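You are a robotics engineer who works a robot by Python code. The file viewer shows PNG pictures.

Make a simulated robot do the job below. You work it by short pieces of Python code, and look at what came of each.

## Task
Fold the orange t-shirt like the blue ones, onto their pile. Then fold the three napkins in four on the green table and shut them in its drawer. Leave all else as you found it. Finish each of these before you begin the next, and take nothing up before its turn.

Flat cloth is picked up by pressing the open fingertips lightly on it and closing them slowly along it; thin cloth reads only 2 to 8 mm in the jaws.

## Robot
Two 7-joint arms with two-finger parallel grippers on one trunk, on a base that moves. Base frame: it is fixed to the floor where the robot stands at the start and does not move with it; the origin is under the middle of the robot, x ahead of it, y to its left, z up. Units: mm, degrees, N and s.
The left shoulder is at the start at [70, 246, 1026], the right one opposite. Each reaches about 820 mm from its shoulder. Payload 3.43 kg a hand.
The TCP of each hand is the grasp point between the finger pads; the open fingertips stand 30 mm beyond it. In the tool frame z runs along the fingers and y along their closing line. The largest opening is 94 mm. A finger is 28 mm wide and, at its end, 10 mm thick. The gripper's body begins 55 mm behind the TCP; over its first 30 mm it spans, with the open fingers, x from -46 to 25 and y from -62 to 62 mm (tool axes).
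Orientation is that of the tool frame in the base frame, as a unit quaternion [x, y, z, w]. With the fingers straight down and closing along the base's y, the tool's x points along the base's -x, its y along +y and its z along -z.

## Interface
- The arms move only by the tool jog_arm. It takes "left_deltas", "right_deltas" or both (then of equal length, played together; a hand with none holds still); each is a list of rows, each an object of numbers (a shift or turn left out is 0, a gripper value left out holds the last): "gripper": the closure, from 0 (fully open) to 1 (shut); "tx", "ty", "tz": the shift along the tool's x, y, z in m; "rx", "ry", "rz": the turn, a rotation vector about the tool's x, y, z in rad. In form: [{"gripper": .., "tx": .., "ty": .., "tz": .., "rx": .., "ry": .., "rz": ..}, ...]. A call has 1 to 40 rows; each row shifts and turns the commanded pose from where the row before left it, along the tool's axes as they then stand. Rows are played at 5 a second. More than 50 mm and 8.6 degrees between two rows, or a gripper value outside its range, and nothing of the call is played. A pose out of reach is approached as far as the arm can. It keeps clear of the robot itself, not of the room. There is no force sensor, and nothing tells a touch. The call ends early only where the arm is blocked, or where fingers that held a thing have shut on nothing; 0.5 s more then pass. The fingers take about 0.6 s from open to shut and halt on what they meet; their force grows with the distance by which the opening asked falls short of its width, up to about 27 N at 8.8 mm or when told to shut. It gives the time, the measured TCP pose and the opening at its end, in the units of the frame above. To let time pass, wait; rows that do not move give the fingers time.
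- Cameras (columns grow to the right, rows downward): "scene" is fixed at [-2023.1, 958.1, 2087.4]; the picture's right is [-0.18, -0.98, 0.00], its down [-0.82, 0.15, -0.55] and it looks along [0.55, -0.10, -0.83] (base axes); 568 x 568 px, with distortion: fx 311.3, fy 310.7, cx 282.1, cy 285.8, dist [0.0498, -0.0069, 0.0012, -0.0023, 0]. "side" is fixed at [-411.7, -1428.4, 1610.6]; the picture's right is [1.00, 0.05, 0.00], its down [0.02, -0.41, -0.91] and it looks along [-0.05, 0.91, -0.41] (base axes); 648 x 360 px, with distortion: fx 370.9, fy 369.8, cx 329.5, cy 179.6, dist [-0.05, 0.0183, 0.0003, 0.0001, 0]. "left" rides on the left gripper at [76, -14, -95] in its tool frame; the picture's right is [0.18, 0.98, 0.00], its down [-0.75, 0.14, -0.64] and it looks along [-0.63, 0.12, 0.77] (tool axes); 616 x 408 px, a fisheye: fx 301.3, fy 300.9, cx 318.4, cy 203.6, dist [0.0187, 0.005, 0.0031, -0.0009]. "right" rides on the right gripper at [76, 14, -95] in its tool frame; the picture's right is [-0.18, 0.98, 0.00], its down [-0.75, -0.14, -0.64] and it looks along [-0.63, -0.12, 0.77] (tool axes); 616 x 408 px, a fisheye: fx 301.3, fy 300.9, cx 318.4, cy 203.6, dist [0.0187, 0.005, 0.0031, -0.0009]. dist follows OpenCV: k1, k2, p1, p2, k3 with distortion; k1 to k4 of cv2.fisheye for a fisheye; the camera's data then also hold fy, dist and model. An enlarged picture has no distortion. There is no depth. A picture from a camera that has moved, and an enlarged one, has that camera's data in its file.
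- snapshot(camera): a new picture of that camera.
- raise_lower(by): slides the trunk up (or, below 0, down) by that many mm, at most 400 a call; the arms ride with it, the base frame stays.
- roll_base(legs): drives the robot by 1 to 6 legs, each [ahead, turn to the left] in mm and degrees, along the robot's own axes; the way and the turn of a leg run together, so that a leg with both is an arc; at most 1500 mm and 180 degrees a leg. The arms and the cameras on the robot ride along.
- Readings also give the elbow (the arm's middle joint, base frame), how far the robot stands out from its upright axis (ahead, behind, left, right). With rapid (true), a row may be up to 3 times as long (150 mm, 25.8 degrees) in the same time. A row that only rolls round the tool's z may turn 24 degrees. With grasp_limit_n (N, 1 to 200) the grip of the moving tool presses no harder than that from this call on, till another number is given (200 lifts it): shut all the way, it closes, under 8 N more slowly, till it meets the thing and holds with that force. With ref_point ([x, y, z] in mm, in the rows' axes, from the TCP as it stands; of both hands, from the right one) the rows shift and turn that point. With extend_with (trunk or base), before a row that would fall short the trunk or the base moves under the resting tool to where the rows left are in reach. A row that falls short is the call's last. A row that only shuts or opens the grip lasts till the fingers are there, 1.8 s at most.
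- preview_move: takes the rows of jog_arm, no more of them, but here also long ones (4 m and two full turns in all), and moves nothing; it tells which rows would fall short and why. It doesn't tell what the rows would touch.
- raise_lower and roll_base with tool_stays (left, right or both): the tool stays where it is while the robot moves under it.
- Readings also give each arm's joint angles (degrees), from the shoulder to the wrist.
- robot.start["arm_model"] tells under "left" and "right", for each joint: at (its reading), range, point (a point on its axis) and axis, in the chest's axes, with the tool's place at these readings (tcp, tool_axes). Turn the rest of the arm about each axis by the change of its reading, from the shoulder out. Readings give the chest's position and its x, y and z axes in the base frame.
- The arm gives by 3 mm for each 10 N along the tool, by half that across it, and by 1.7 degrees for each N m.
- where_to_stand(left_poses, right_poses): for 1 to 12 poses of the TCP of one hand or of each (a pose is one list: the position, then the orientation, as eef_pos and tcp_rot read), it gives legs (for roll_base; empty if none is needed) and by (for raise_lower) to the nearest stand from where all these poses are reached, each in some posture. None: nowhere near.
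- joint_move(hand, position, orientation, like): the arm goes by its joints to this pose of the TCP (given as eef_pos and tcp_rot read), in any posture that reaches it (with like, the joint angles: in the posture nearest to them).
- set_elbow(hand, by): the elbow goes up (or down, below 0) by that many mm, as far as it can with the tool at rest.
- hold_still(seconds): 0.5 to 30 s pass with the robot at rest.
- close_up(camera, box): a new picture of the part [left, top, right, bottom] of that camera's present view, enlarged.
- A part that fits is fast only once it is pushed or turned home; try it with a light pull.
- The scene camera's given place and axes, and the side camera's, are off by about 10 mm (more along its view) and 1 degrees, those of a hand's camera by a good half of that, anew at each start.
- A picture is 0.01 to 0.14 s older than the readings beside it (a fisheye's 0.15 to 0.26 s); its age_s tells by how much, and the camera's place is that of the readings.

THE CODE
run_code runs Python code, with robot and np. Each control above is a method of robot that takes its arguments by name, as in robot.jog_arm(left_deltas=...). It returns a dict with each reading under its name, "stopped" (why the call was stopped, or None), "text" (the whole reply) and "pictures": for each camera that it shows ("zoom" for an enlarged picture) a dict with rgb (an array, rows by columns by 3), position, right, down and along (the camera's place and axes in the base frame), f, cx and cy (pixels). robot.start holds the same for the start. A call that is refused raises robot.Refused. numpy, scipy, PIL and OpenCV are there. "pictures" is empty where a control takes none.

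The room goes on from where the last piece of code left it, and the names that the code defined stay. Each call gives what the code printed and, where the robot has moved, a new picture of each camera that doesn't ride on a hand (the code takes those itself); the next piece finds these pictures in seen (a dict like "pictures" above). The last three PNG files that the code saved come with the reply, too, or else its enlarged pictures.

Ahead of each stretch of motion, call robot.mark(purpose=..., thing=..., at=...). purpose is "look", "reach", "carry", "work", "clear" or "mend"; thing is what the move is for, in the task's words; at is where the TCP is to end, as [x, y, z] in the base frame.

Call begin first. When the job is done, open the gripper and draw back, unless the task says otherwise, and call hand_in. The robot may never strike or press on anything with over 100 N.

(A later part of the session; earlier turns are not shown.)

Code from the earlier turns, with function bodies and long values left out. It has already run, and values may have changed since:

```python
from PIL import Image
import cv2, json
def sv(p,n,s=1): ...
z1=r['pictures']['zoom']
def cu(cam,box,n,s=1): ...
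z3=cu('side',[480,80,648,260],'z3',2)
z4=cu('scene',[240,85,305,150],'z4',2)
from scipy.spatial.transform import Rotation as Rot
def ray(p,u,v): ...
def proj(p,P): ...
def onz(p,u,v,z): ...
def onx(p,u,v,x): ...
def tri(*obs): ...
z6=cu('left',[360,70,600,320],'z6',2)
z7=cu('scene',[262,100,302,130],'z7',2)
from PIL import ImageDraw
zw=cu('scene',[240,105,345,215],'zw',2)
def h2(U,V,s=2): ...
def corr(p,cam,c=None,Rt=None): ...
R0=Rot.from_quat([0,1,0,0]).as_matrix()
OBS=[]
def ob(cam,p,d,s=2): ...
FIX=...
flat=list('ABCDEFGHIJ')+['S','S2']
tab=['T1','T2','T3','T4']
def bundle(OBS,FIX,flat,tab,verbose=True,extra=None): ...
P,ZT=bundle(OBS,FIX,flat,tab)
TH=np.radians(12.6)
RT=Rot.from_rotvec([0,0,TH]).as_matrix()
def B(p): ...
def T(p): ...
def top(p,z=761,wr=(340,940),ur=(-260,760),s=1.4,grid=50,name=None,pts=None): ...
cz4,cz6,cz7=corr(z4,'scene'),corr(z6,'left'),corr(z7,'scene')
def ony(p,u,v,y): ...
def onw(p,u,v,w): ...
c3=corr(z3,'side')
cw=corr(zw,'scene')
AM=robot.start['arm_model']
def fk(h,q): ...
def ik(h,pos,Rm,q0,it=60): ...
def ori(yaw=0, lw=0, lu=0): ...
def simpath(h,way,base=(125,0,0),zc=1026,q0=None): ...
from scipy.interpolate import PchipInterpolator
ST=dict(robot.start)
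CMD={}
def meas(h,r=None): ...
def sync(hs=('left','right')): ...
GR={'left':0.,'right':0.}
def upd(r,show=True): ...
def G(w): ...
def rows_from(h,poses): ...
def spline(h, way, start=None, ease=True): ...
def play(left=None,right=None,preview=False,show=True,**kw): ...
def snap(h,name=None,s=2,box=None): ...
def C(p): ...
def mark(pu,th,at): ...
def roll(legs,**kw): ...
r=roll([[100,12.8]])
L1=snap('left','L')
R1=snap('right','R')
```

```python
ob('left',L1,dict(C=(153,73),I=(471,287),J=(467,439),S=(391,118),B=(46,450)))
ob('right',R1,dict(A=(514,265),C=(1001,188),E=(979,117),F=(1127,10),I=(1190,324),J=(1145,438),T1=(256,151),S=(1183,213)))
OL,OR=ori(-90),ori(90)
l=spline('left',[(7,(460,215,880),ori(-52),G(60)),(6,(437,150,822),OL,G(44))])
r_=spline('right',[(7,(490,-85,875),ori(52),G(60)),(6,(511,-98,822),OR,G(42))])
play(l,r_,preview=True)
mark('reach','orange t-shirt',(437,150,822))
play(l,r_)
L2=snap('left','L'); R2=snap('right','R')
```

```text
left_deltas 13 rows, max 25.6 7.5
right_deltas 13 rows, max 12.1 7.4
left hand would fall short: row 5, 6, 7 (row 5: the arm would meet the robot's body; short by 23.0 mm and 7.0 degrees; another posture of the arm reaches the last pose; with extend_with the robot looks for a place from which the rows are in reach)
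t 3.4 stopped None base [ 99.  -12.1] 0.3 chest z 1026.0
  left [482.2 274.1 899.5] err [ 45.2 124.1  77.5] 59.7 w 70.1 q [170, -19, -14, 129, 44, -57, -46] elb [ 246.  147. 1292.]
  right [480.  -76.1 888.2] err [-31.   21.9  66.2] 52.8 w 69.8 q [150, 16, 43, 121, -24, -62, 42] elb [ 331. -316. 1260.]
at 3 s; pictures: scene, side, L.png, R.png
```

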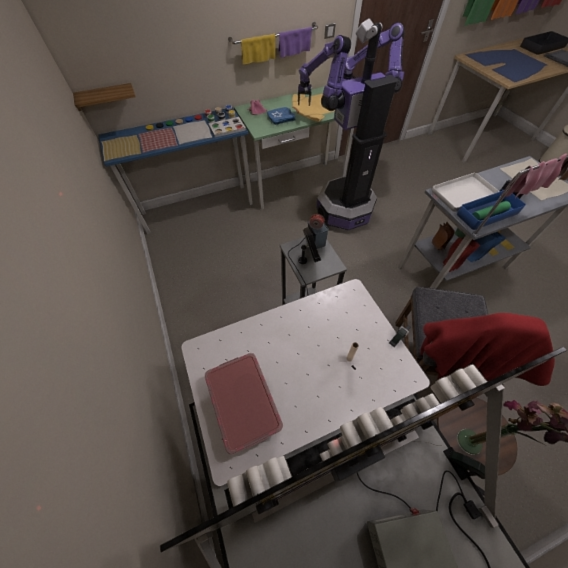

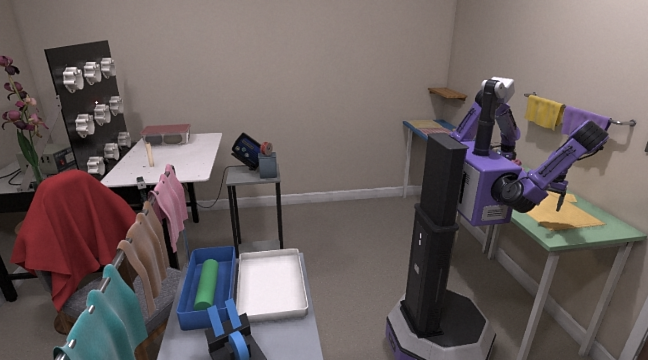

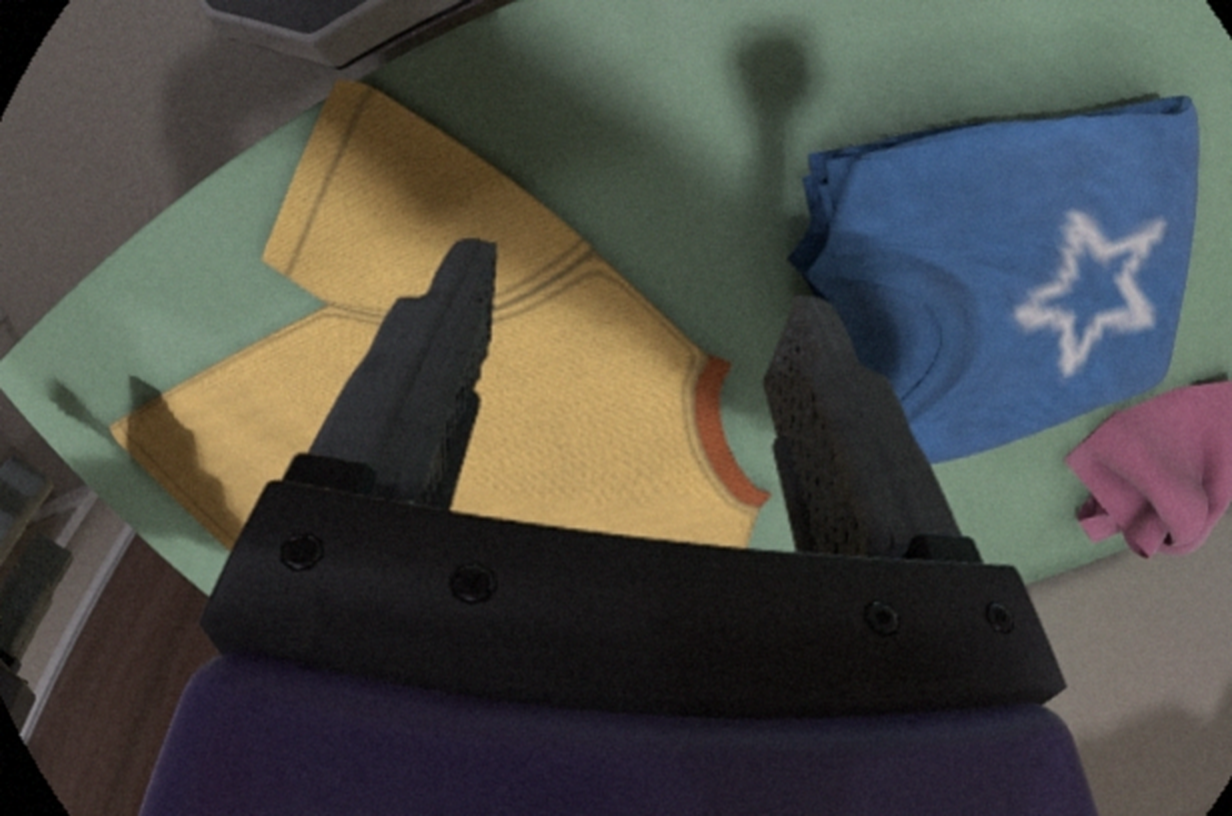

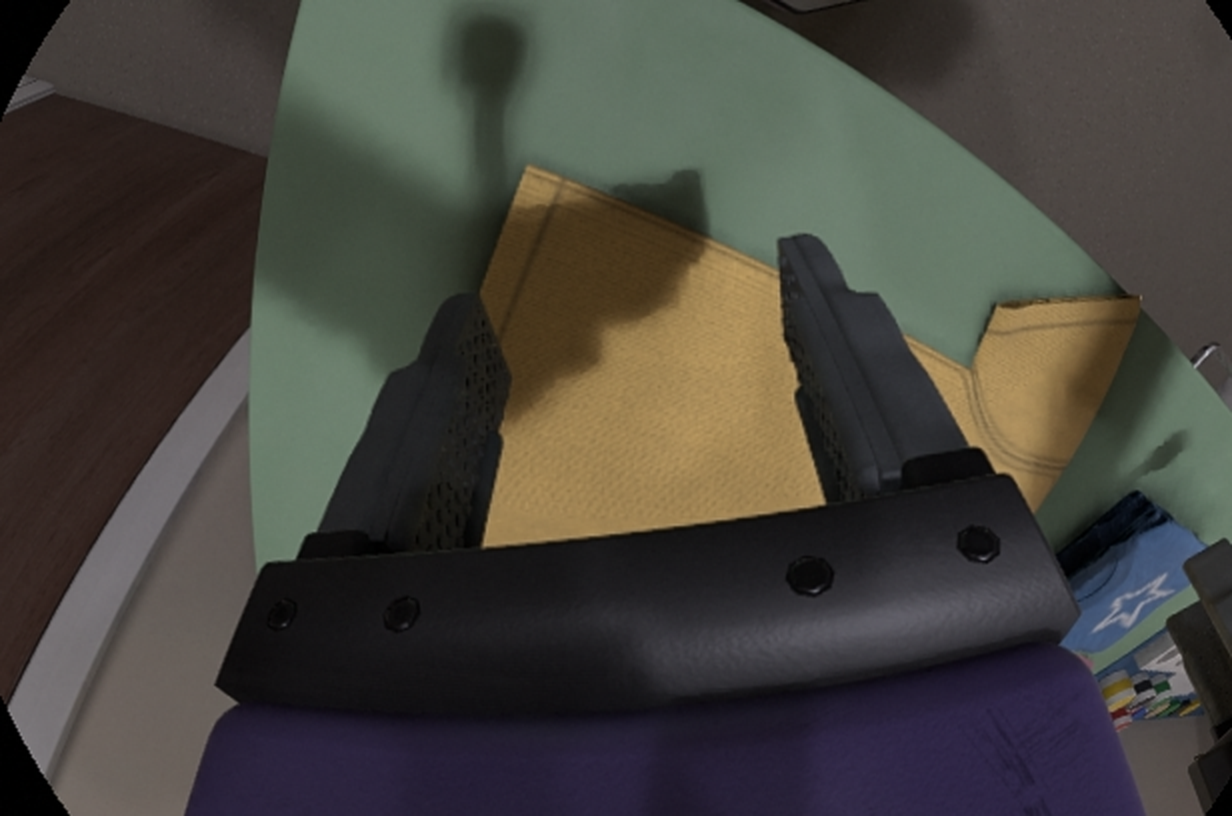

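```python
sync(); GR['left']=G(70); GR['right']=G(70)
def chest():
    return T(ST['chest position']), RT.T@np.array(ST['chest axes']).T
def ikT(h,p,Rm,q0):
    o,Rb=chest(); q,e=ik(h,Rb.T@(np.array(p,float)-o),Rb.T@Rm,q0,200); pts=fk(h,q)[2]
    return q,e,Rb@pts[3]+o
def jpath(h,q1,q0=None):
    o,Rb=chest(); q0=np.array(ST[h+'_joint angles'] if q0 is None else q0)
    for s in np.linspace(0,1,6):
        p,Rm,pts,_=fk(h,q0+(np.array(q1)-q0)*s); print('   ',(Rb@p+o).round(0),(Rb@Rm)[:,2].round(2).tolist(),(Rb@pts[3]+o).round(0))
for seed in([150,15,-20,135,30,-45,-50],[140,25,-40,135,55,-55,-30],[130,40,-40,135,60,-60,-30],[150,30,-10,135,10,-45,-60]):
    q,e,el=ikT('left',(437,150,840),OL,seed); print(q.round(0),round(e,1),el.round(0)); jpath('left',q)
```

```text
[168.  -2.  18. 138.   6. -35. -60.] 0.2 [ 254.  217. 1303.]
    [482. 274. 900.] [0.0, -0.0, -1.0] [ 246.  148. 1292.]
    [471. 254. 879.] [-0.05, 0.02, -1.0] [ 248.  161. 1295.]
    [461. 232. 863.] [-0.07, 0.03, -1.0] [ 250.  175. 1298.]
    [453. 207. 851.] [-0.06, 0.04, -1.0] [ 252.  189. 1300.]
    [445. 180. 843.] [-0.04, 0.03, -1.0] [ 253.  203. 1302.]
    [437. 150. 840.] [0.0, 0.0, -1.0] [ 254.  217. 1303.]
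[168.   0.  18. 138.   1. -36. -56.] 0.0 [ 257.  227. 1303.]
    [482. 274. 900.] [0.0, -0.0, -1.0] [ 246.  148. 1292.]
    [470. 255. 878.] [-0.05, 0.02, -1.0] [ 249.  163. 1296.]
    [459. 233. 862.] [-0.08, 0.04, -1.0] [ 252.  179. 1299.]
    [451. 209. 850.] [-0.07, 0.05, -1.0] [ 254.  195. 1301.]
    [444. 181. 842.] [-0.04, 0.03, -1.0] [ 256.  211. 1302.]
    [437. 150. 840.] [0.0, 0.0, -1.0] [ 257.  227. 1303.]
[166.   3.  19. 138.  -5. -36. -51.] 0.1 [ 262.  243. 1301.]
    [482. 274. 900.] [0.0, -0.0, -1.0] [ 246.  148. 1292.]
    [468. 256. 877.] [-0.06, 0.02, -1.0] [ 250.  166. 1296.]
    [456. 235. 860.] [-0.09, 0.05, -0.99] [ 254.  185. 1299.]
    [448. 210. 848.] [-0.09, 0.05, -0.99] [ 257.  204. 1301.]
    [442. 182. 841.] [-0.05, 0.04, -1.0] [ 260.  224. 1302.]
    [437. 150. 840.] [0.0, 0.0, -1.0] [ 262.  243. 1301.]
[167.   1.  19. 138.  -0. -36. -55.] 0.0 [ 258.  231. 1302.]
    [482. 274. 900.] [0.0, -0.0, -1.0] [ 246.  148. 1292.]
    [469. 255. 878.] [-0.06, 0.02, -1.0] [ 249.  164. 1296.]
    [459. 234. 861.] [-0.08, 0.04, -1.0] [ 252.  180. 1299.]
    [450. 209. 849.] [-0.08, 0.05, -1.0] [ 255.  197. 1301.]
    [443. 181. 842.] [-0.05, 0.04, -1.0] [ 257.  214. 1302.]
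    [437. 150. 840.] [0.0, 0.0, -1.0] [ 258.  231. 1302.]
at 3 s; pictures: none, as the robot has not moved
```

```python
def family(h,p,Rm,n=60,show=True,seed=0):
    rng=np.random.default_rng(seed); lo,hi=np.array(AM[h]['range']).T; out=[]
    for i in range(n):
        q0=rng.uniform(lo,hi)*.9; q0[0]=rng.uniform(30,170); q0[1]=rng.uniform(-10,100); q0[2]=rng.uniform(-40,100)
        q,e,el=ikT(h,p,Rm,q0)
        if e<1: out.append((q,el))
    out.sort(key=lambda a:(a[0][5]>0,-a[1][2]))
    if show:
        for q,el in out: print(q.round(0),el.round(0))
    return out
fam=family('left',(437,150,835),OL)
```

```text
[155.  26.  28. 138. -40. -51. -15.] [ 302.  353. 1256.]
[148.  36.  34. 138. -48. -61.  -4.] [ 315.  395. 1220.]
[148.  37.  34. 138. -48. -62.  -4.] [ 316.  397. 1218.]
[146.  39.  36. 138. -49. -64.  -2.] [ 318.  405. 1209.]
[  85.   59.   94.  138.  -55. -112.   25.] [ 338.  471. 1014.]
[139.  45.  42. 138.  87.  72. 143.] [ 325.  428. 1176.]
at 3 s; pictures: none, as the robot has not moved
```

```python
def jmove(h,p,Rm,like):
    r=robot.joint_move(hand=h,position=[float(x) for x in B(p)],orientation=[float(x) for x in Rot.from_matrix(RT@Rm).as_quat()],like=[float(x) for x in like])
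    CMD[h]=(np.array(p,float),Rm); upd(r); return r
def go(left=None,right=None,**kw):
    d={k:v for k,v in(('left',left),('right',right)) if v}
    n=max(len(v) for v in d.values()); d={k:v+[v[-1]]*(n-len(v)) for k,v in d.items()}
    r=robot.preview_move(**{k+'_deltas':rows_from(k,v) for k,v in d.items()})
    if 'fall short' in r['text'] and 'would fall short' in r['text']:
        raise RuntimeError('preview: '+r['text'][:700])
    return play(left,right,**kw)
q=fam[1][0]; jpath('left',q)
mark('reach','orange t-shirt',(437,150,840))
jmove('left',(437,150,840),OL,q)
l=spline('left',[(8,(437,150,820),OL,G(44))])
r_=spline('right',[(8,(511,-98,820),OR,G(42))])
play(l,r_,preview=True)
go(l,r_)
L3=snap('left','L'); R3=snap('right','R')
```

```text
[482. 274. 900.] [0.0, -0.0, -1.0] [ 246.  148. 1292.]
    [437. 249. 857.] [-0.24, 0.01, -0.97] [ 269.  198. 1296.]
    [407. 227. 834.] [-0.35, 0.06, -0.93] [ 289.  249. 1290.]
    [397. 206. 823.] [-0.34, 0.11, -0.94] [ 305.  300. 1274.]
    [409. 179. 821.] [-0.21, 0.09, -0.97] [ 314.  349. 1250.]
    [437. 150. 835.] [0.0, 0.0, -1.0] [ 315.  395. 1220.]
t 5.8 stopped None base [ 99.  -12.1] 0.3 chest z 1026.4
  left [437.3 150.2 839.6] err [ 0.3  0.2 -0.4] 0.2 w 70.1 q [148, 38, 35, 138, -47, -63, -4] elb [ 314.  400. 1216.]
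  right [479.8 -76.3 888.3] err [-0.1 -0.2  0.1] 0.2 w 69.8 q [150, 16, 43, 121, -24, -62, 42] elb [ 331. -316. 1261.]
left_deltas 8 rows, max 3.3 0.0
right_deltas 8 rows, max 12.9 6.6
every row is in reach
t 7.9 stopped None base [ 99.  -12.1] 0.3 chest z 1026.4
  left [437.2 150.6 820.1] err [0.2 0.6 0.1] 0.2 w 44.2 q [145, 36, 33, 138, -52, -60, -3] elb [ 325.  395. 1212.]
  right [510.7 -98.6 820. ] err [-0.3 -0.6  0. ] 0.3 w 41.9 q [130, 25, 46, 118, -45, -65, -2] elb [ 389. -358. 1188.]
at 8 s; pictures: scene, side, L.png, R.png
```

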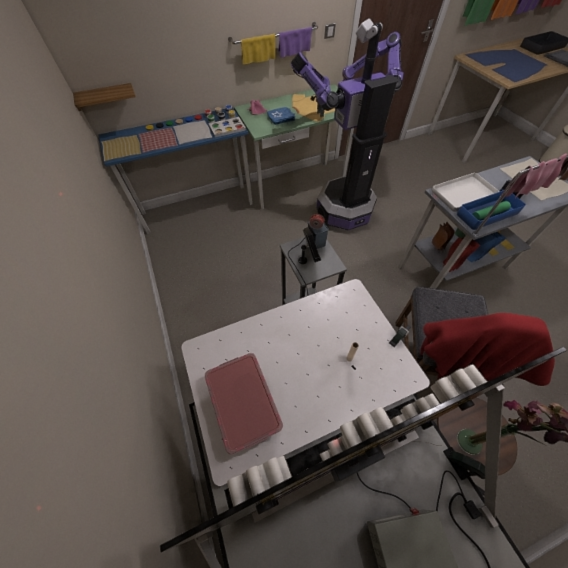

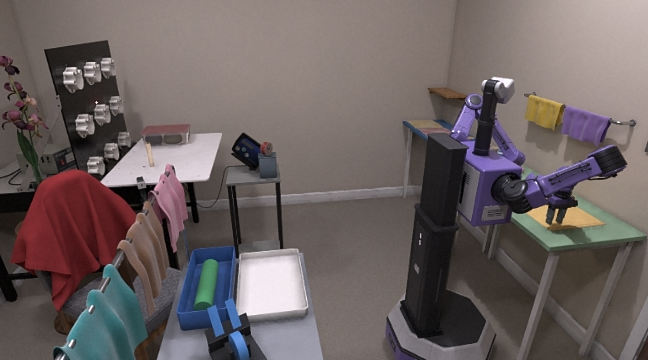

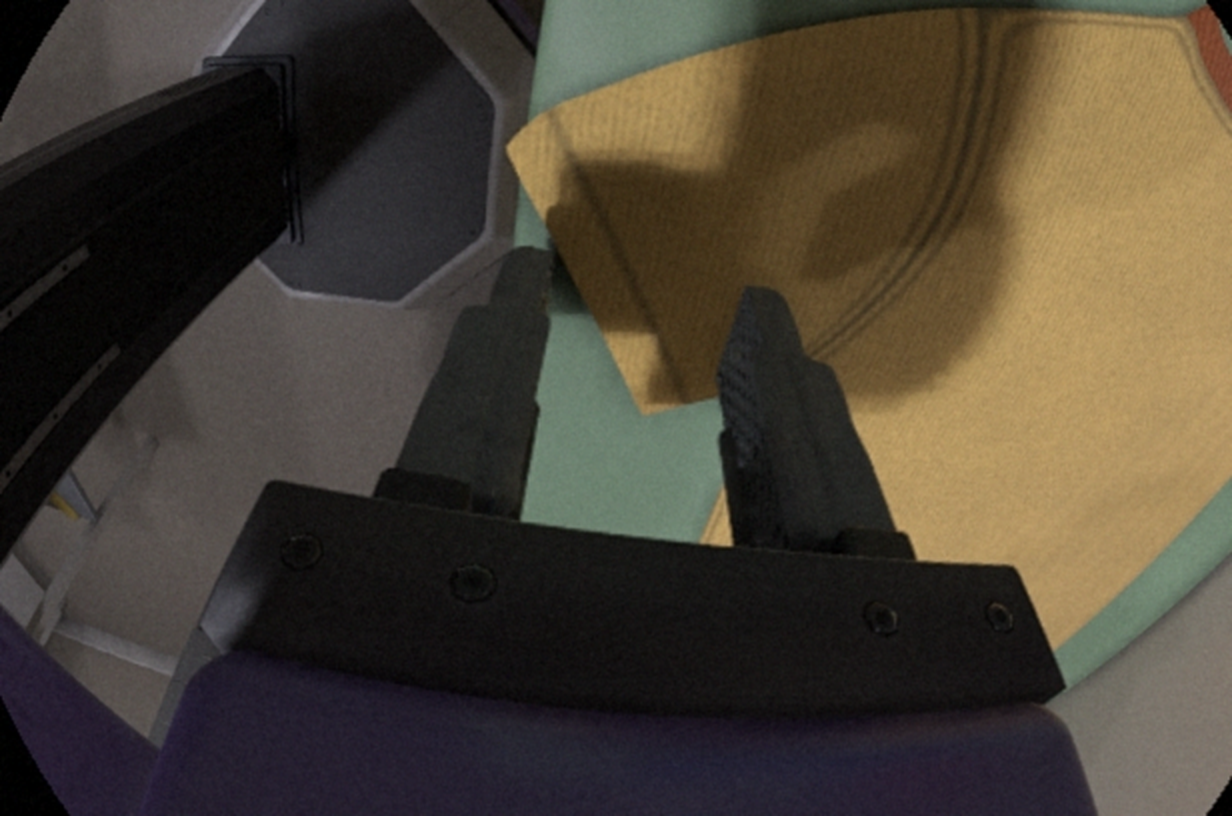

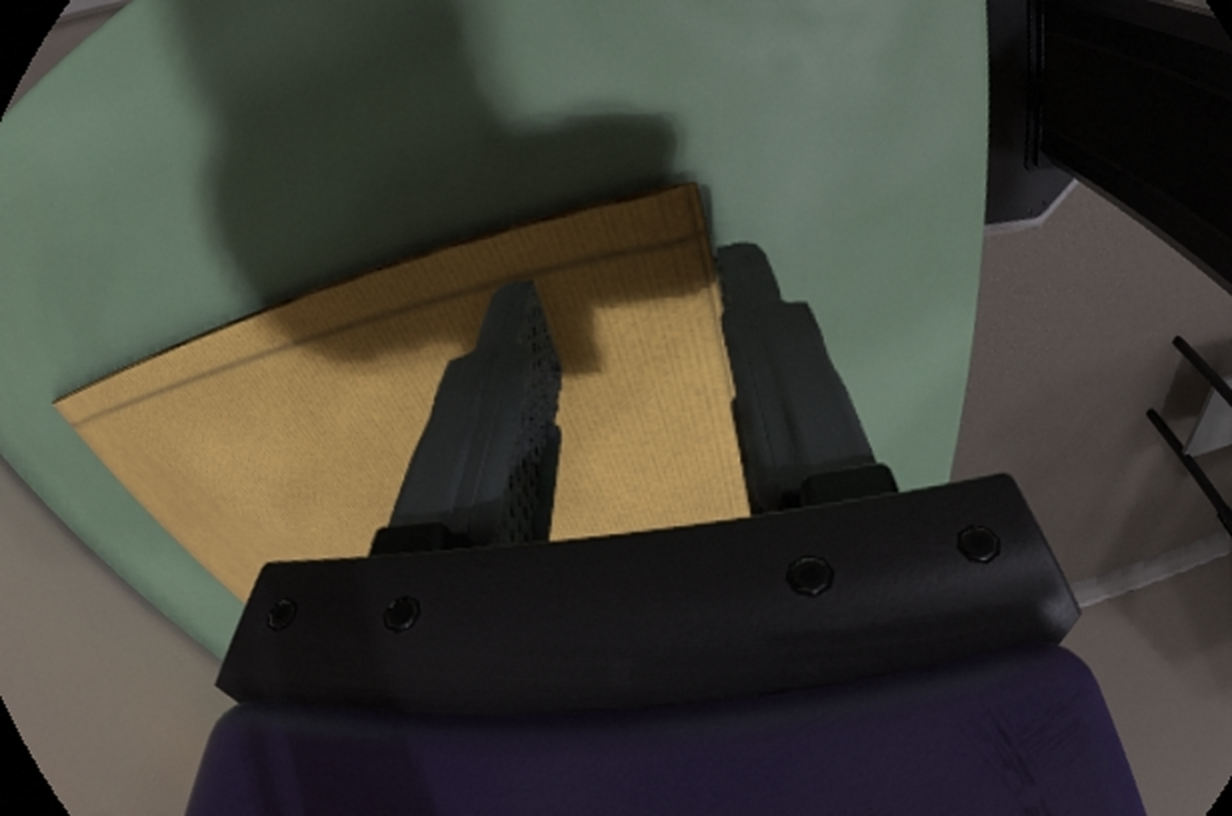

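```python
ob('left',L2,dict(A=(110,429),C=(326,306),E=(263,260),F=(335,82),I=(731,365),J=(771,494),S=(589,243),K2=(1067,461)))
ob('right',R2,dict(A=(527,165),C=(972,368),E=(996,304),F=(1141,297)))
ob('left',L3,dict(E=(646,415),F=(506,149)))
ob('right',R3,dict(A=(696,183),B=(53,403)))
P,ZT=bundle(OBS,FIX,flat,tab)
for n in 'ABCDEFGHIJ': print(n,T(P[n]))
def mk(p,pts,name,s=2,crop=None):
    im=Image.fromarray(p['rgb']).resize((p['rgb'].shape[1]*s,p['rgb'].shape[0]*s),Image.LANCZOS); d=ImageDraw.Draw(im)
    for poly,col in pts:
        uv=(proj(C(p),B(np.array(poly,float)))+.5)*s-.5
        if len(uv)>1: d.line([tuple(x) for x in uv],fill=col,width=1)
        else: u,v=uv[0]; d.ellipse([u-3,v-3,u+3,v+3],outline=col)
    if crop: im=im.crop(crop)
    im.save(name+'.png')
def tips(p,Rm,w,hw=14):
    out=[]
    for s in(1,-1):
        out.append([np.array(p)+Rm@np.array([x,s*(w/2+y),30]) for x,y in((hw,0),(hw,10),(-hw,10),(-hw,0),(hw,0))])
    return out
for h,p in(('left',L3),('right',R3)):
    q,Rm=meas(h); w=ST[h+'_gripper_width']; q2=q.copy(); q2[2]=ZT+33
    mk(p,[(t,'red') for t in tips(q,Rm,w)]+[(t,'cyan') for t in tips(q2,Rm,w)],h,4,(800,200,1900,1000))
```

```text
side B [-4.5 -0.7] [-6.5 -1. ]
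right B [-2.  -7.7] [-2.3 -8.5]
scene [0.8, -0.56, 0.19] [ 4.8 -0.9  2.5]
side [0.15, -0.4, -0.23] [ 4.2  1.9 -0.8]
left [0.15, 0.3, -0.36] [-3.  -1.  -0.3]
right [-0.03, -0.53, 0.13] [-1.4  0.  -1.4]
table z 759.0014469646858 +- 1.5158619173148844
A [ 490.5 -117.3  762.2]
B [ 786.4 -107.6  762. ]
C [484.2 113.5 761.1]
D [789.3 116.6 761. ]
E [449.4  98.1 763.1]
F [396.5 178.1 762.3]
G [822.6 103.2 765.4]
H [874.  185.6 763.5]
I [583.2 284.5 761. ]
J [681.8 285.4 761.9]
at 8 s; pictures: left.png, right.png
```

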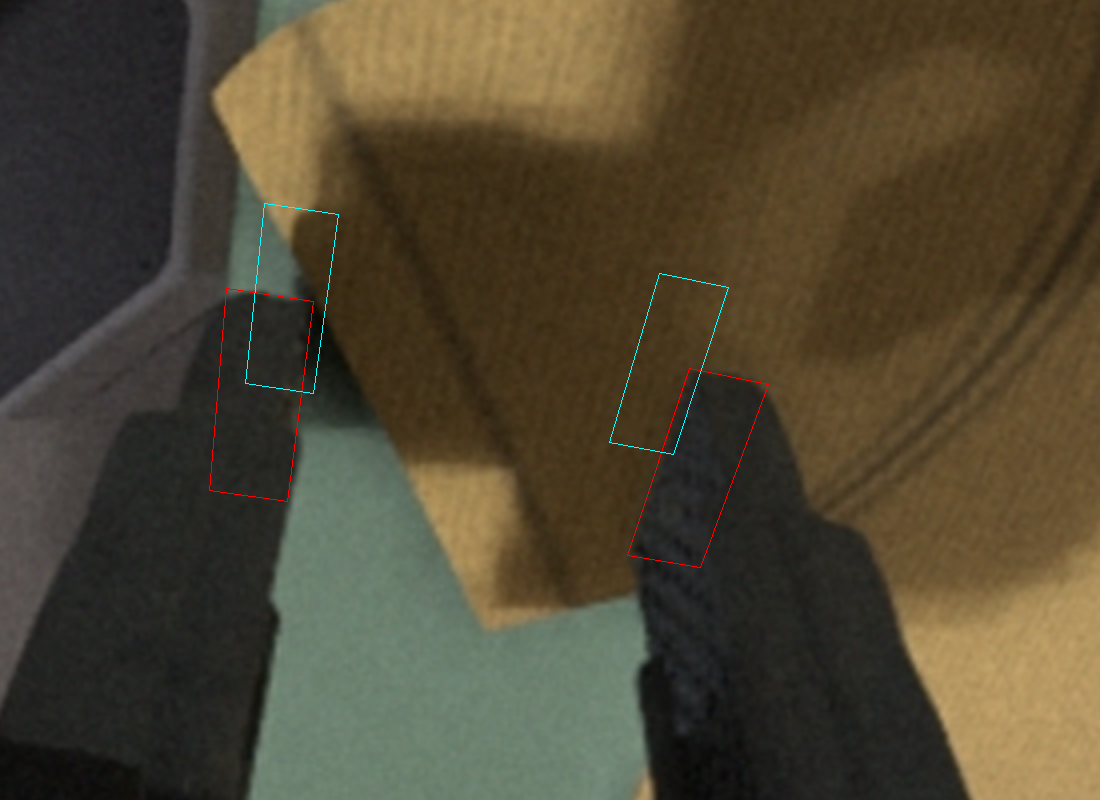

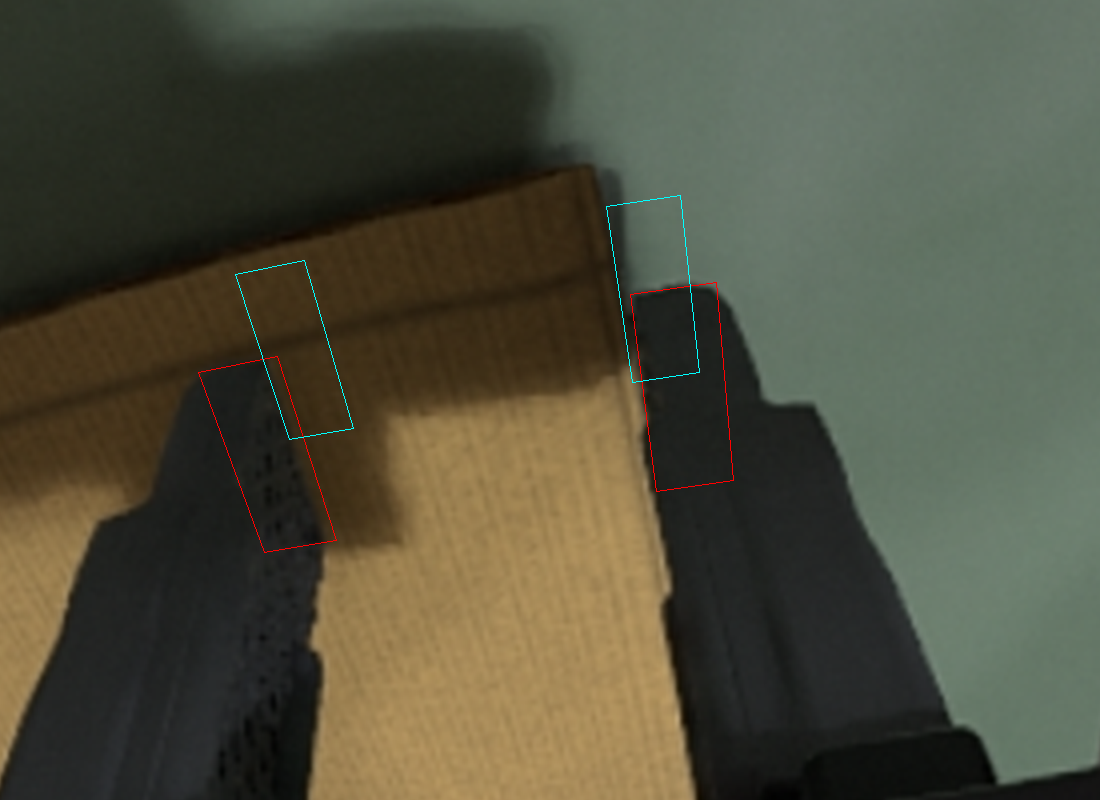

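```python
mark('reach','orange t-shirt',(442,153,788))
go(spline('left',[(3,(442,153,798),None,None),(3,(442,153,788),None,None)]),
   spline('right',[(3,(517,-99,798),None,None),(3,(517,-99,788),None,None)]))
L4=snap('left','L',box=[220,60,440,220]); R4=snap('right','R',box=[220,60,440,220])
```

```text
t 9.3 stopped None base [ 99.  -12.1] 0.3 chest z 1026.8
  left [442.1 152.9 792.1] err [ 0.1 -0.1  4.1] 0.2 w 44.2 q [140, 34, 32, 136, -58, -56, -2] elb [ 344.  387. 1201.]
  right [516.2 -98.5 792.2] err [-0.8  0.5  4.2] 0.5 w 41.9 q [127, 23, 44, 116, -50, -61, -2] elb [ 402. -348. 1176.]
at 9 s; pictures: scene, side, L.png, R.png
```

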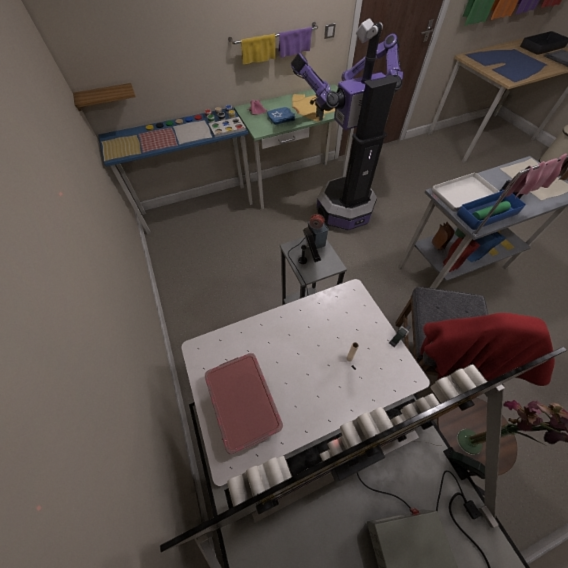

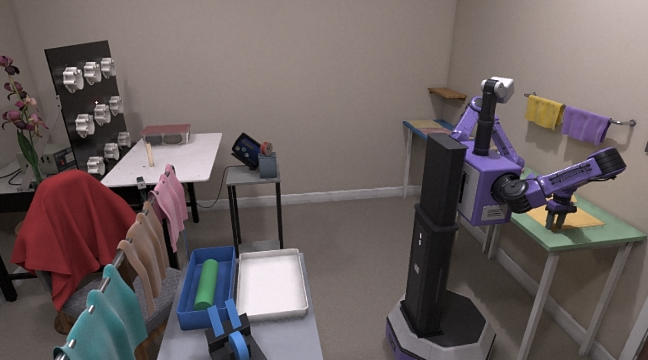

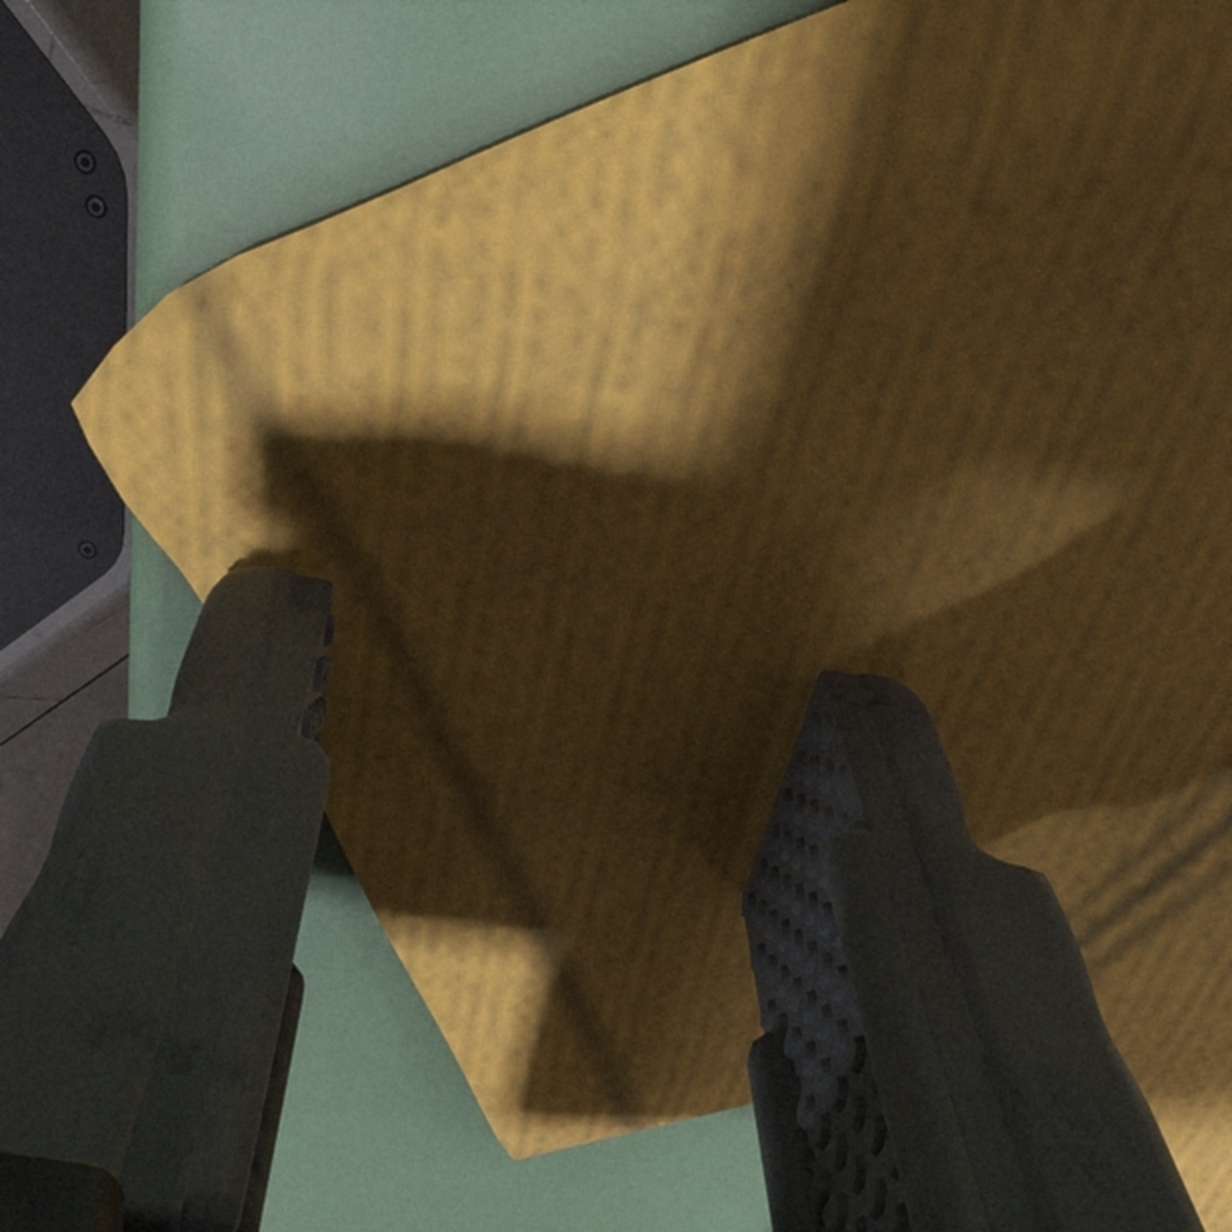

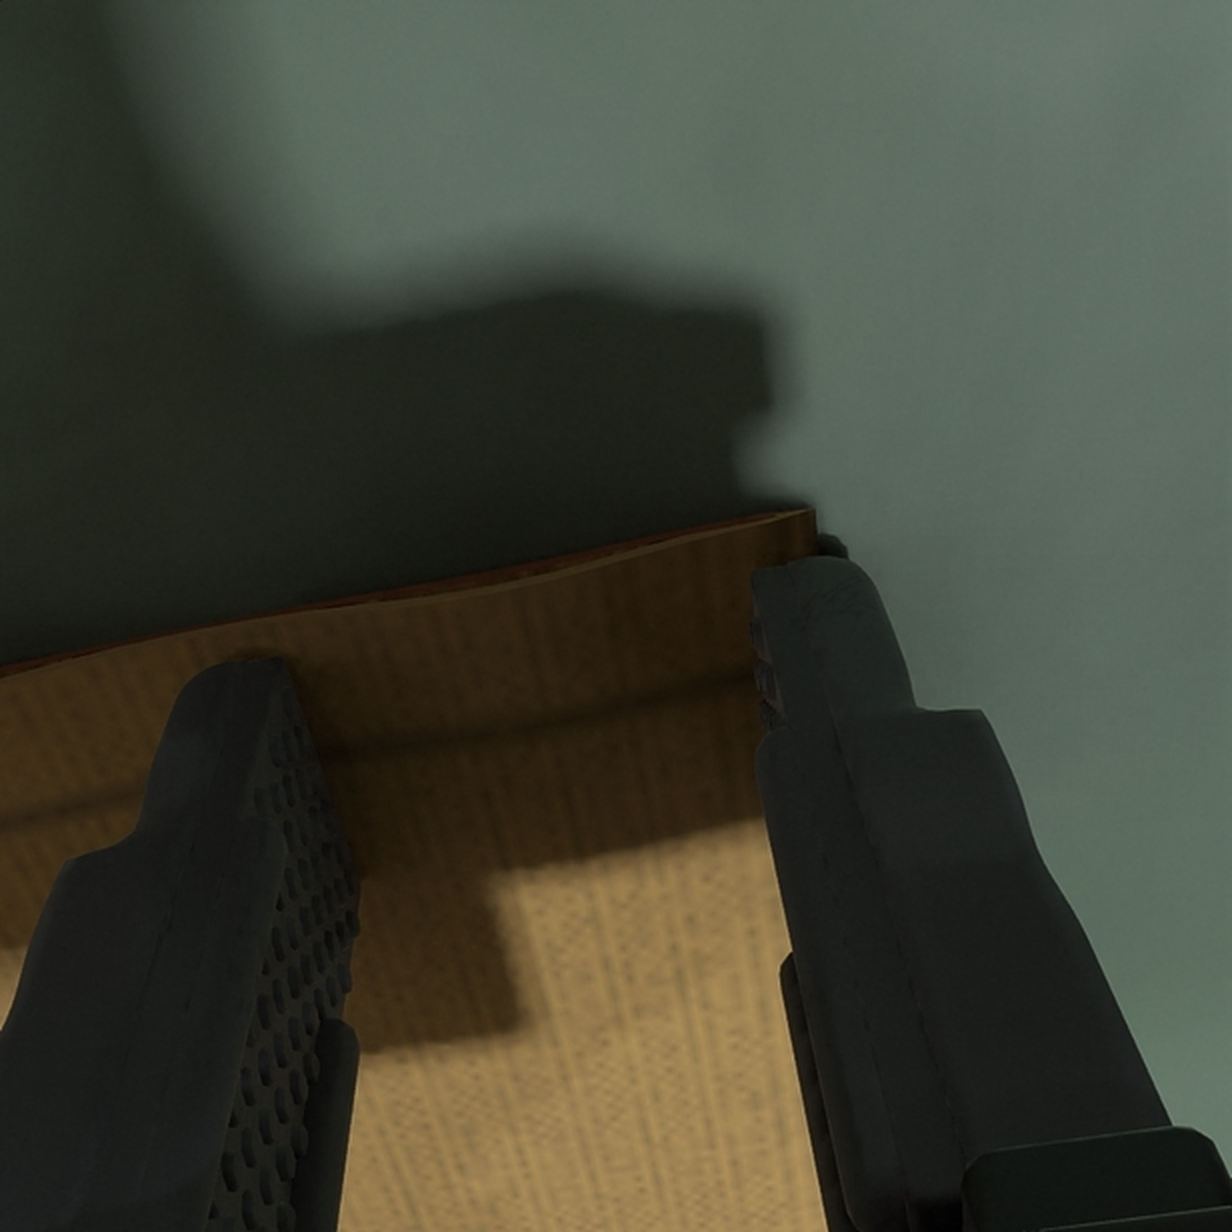

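```python
def closing(h,w0,z=None,shift=(0,0,0),step=5.5,tail=2):
    p,Rm=CMD[h]; p=p.copy(); 
    if z is not None: p[2]=z
    n=int(np.ceil(w0/step)); out=[]
    for i in range(1,n+1):
        s=i/n; out.append((p+np.array(shift)*s,Rm,G(w0*(1-s))))
    return out+[out[-1]]*tail
mark('reach','orange t-shirt',(442,153,791))
play(closing('left',44,790.3),closing('right',42,790.3))
L5=snap('left','L',box=[200,40,460,240]); R5=snap('right','R',box=[200,40,460,240])
```

```text
t 17.2 stopped None base [ 99.  -12.1] 0.3 chest z 1026.4
  left [441.7 152.6 792.4] err [-0.3 -0.4  2.1] 0.2 w 3.5 q [140, 34, 32, 136, -58, -56, -2] elb [ 344.  386. 1202.]
  right [516.5 -98.7 792.6] err [-0.5  0.3  2.3] 0.2 w 6.7 q [127, 23, 44, 116, -49, -61, -3] elb [ 402. -348. 1176.]
at 17 s; pictures: scene, side, L.png, R.png
```

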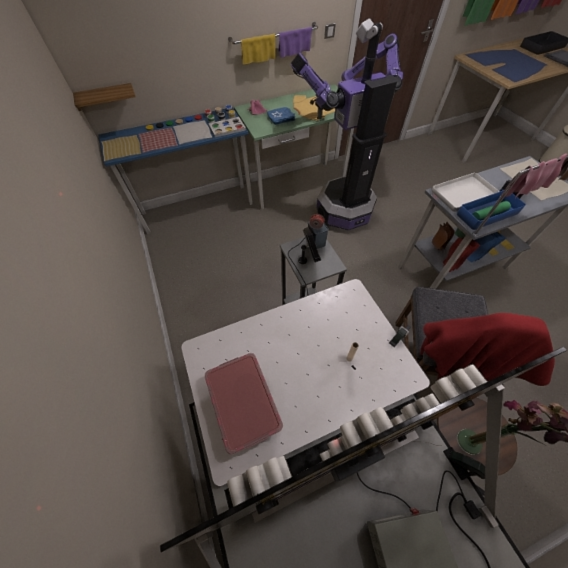

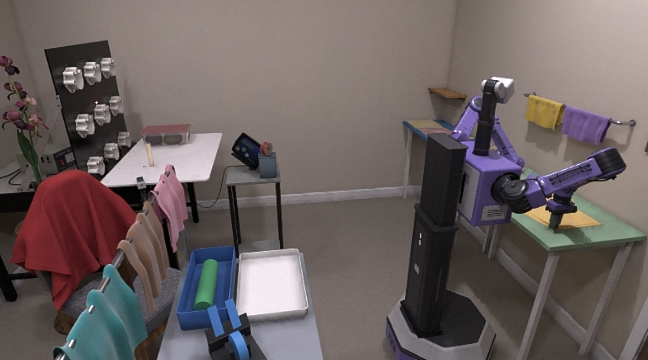

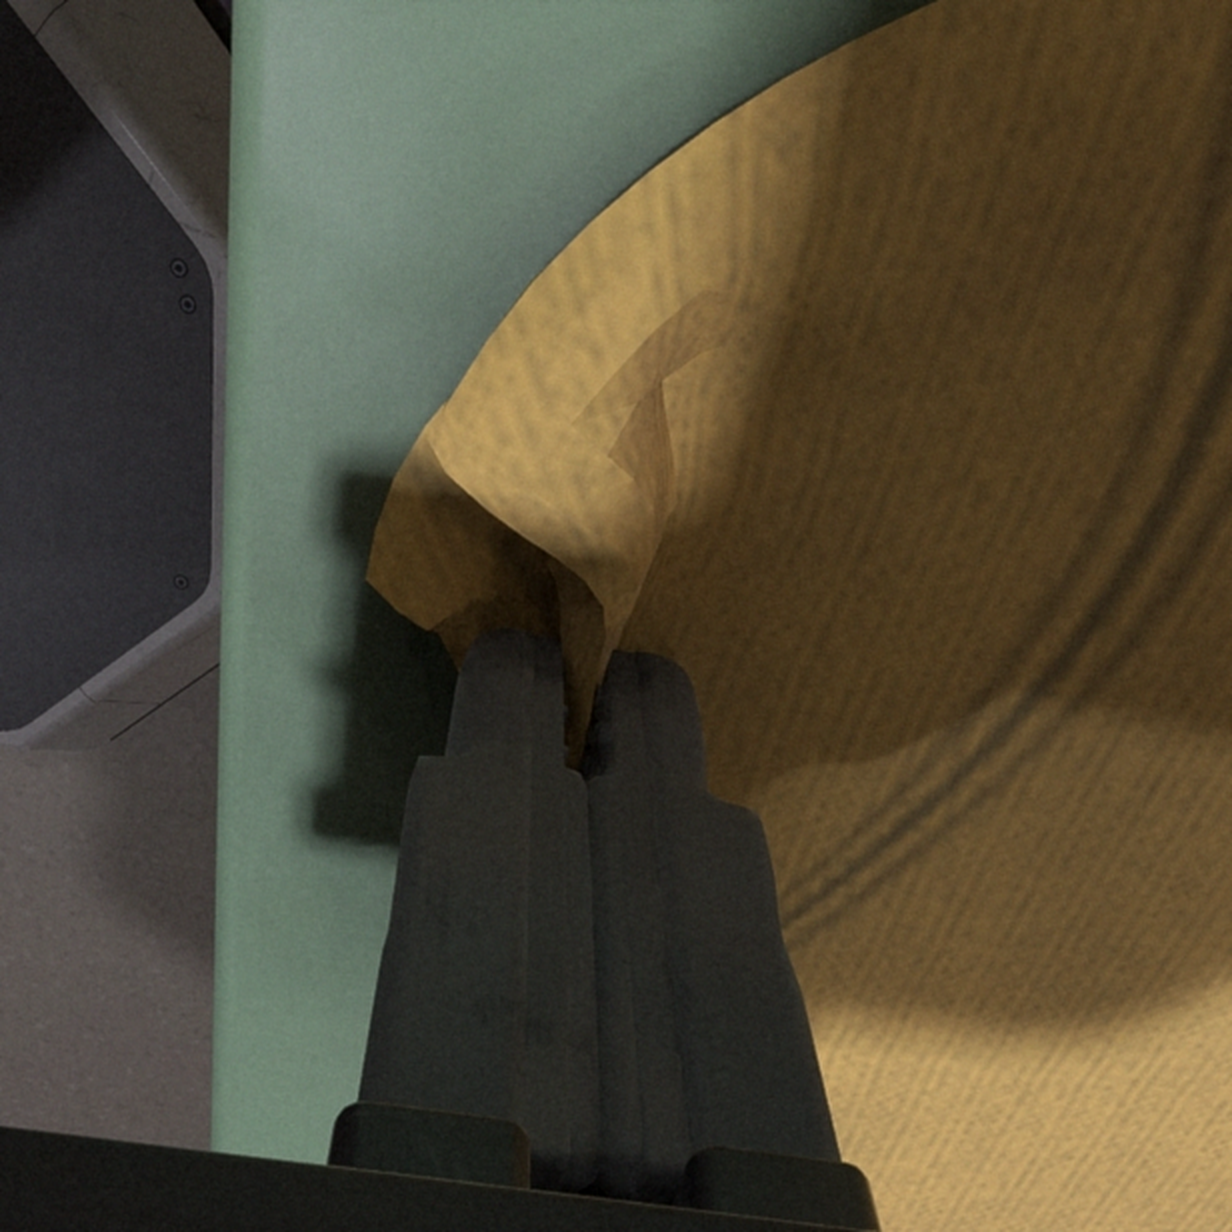

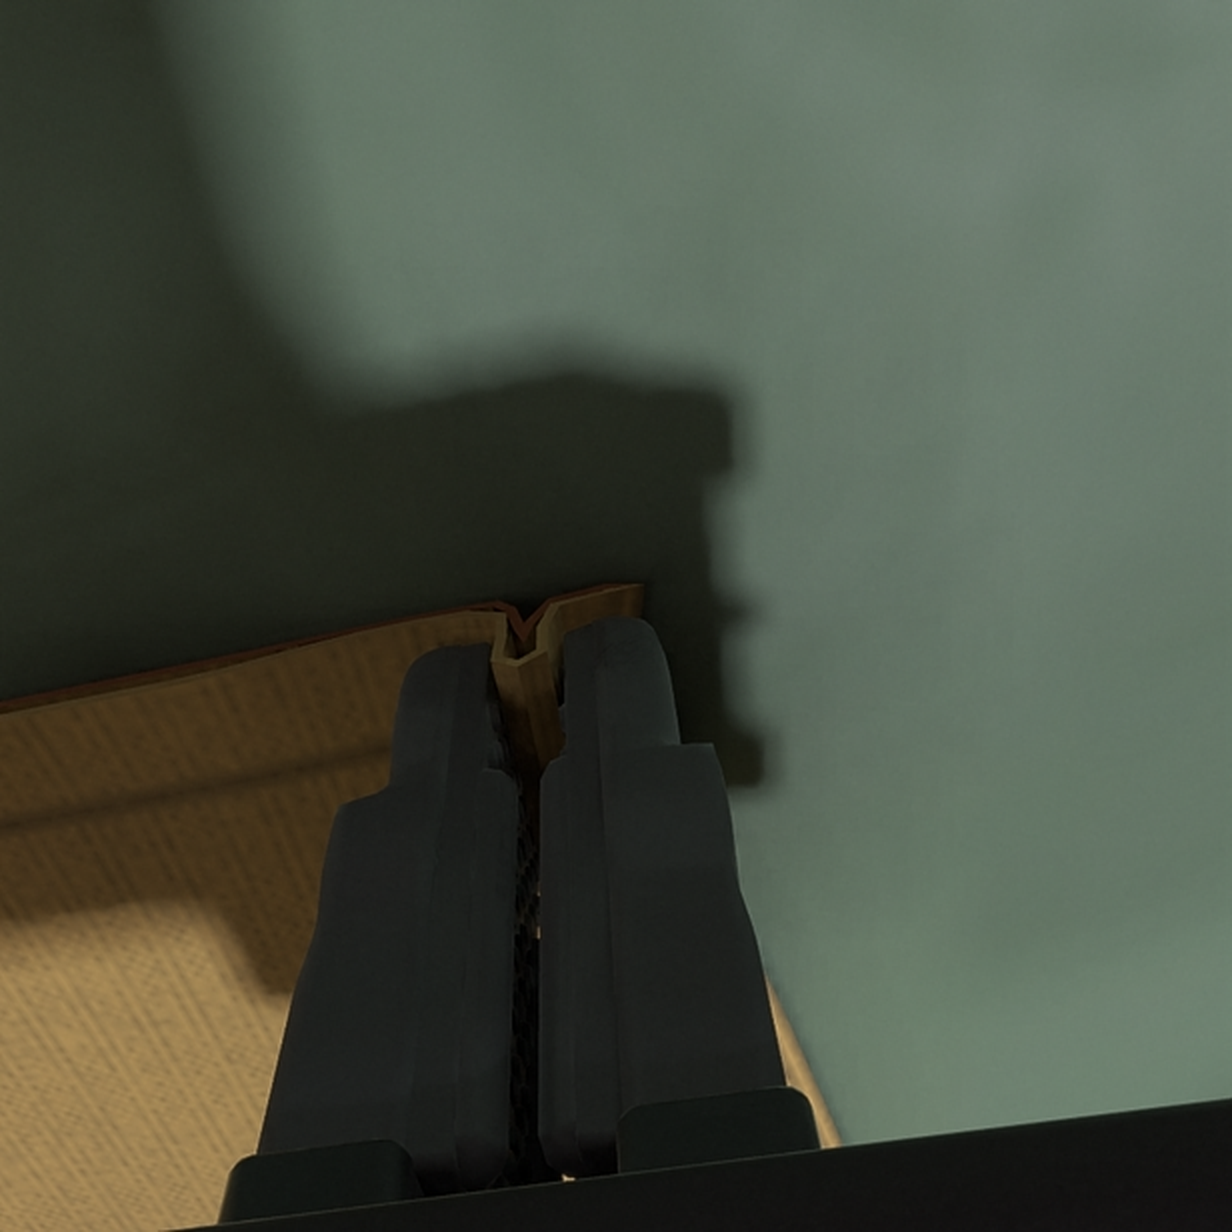

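```python
def tp(tip,Rm,w=0,side=0):
    # TCP for a fingertip point; side=+-1 keeps that finger's pad (tool +-y) at the point
    return np.array(tip,float)-Rm@np.array([0,side*w/2,30.])
def W(n,tip,Rm,g=None,w=0,side=0): return (n,tp(tip,Rm,w,side),Rm,g)
mark('work','orange t-shirt',(497,153,872))
l=spline('left',[W(2,(438,153,768),OL),W(4,(402,153,774),OL),W(5,(425,153,815),ori(-90,5)),W(5,(490,153,845),ori(-90,20))])
r_=spline('right',[W(2,(513,-99,767),OR),W(4,(477,-99,769),OR),W(5,(483,-99,778),ori(90,5)),W(5,(496,-99,785),ori(90,20))])
go(l,r_)
L6=snap('left','L'); R6=snap('right','R'); D6=snap('side','D',box=[490,170,648,250])
```

```text
t 21.0 stopped None base [ 98.9 -12.1] 0.3 chest z 1026.0
  left [499.8 153.3 873.6] err [-0.5  0.3  0.4] 0.2 w 3.5 q [138, 32, 39, 110, -14, -89, -19] elb [ 357.  372. 1200.]
  right [505.8 -98.6 814. ] err [-0.5  0.4  0.8] 0.4 w 3.5 q [122, 23, 48, 104, -21, -82, -12] elb [ 414. -349. 1154.]
at 21 s; pictures: scene, side, L.png, R.png, D.png
```

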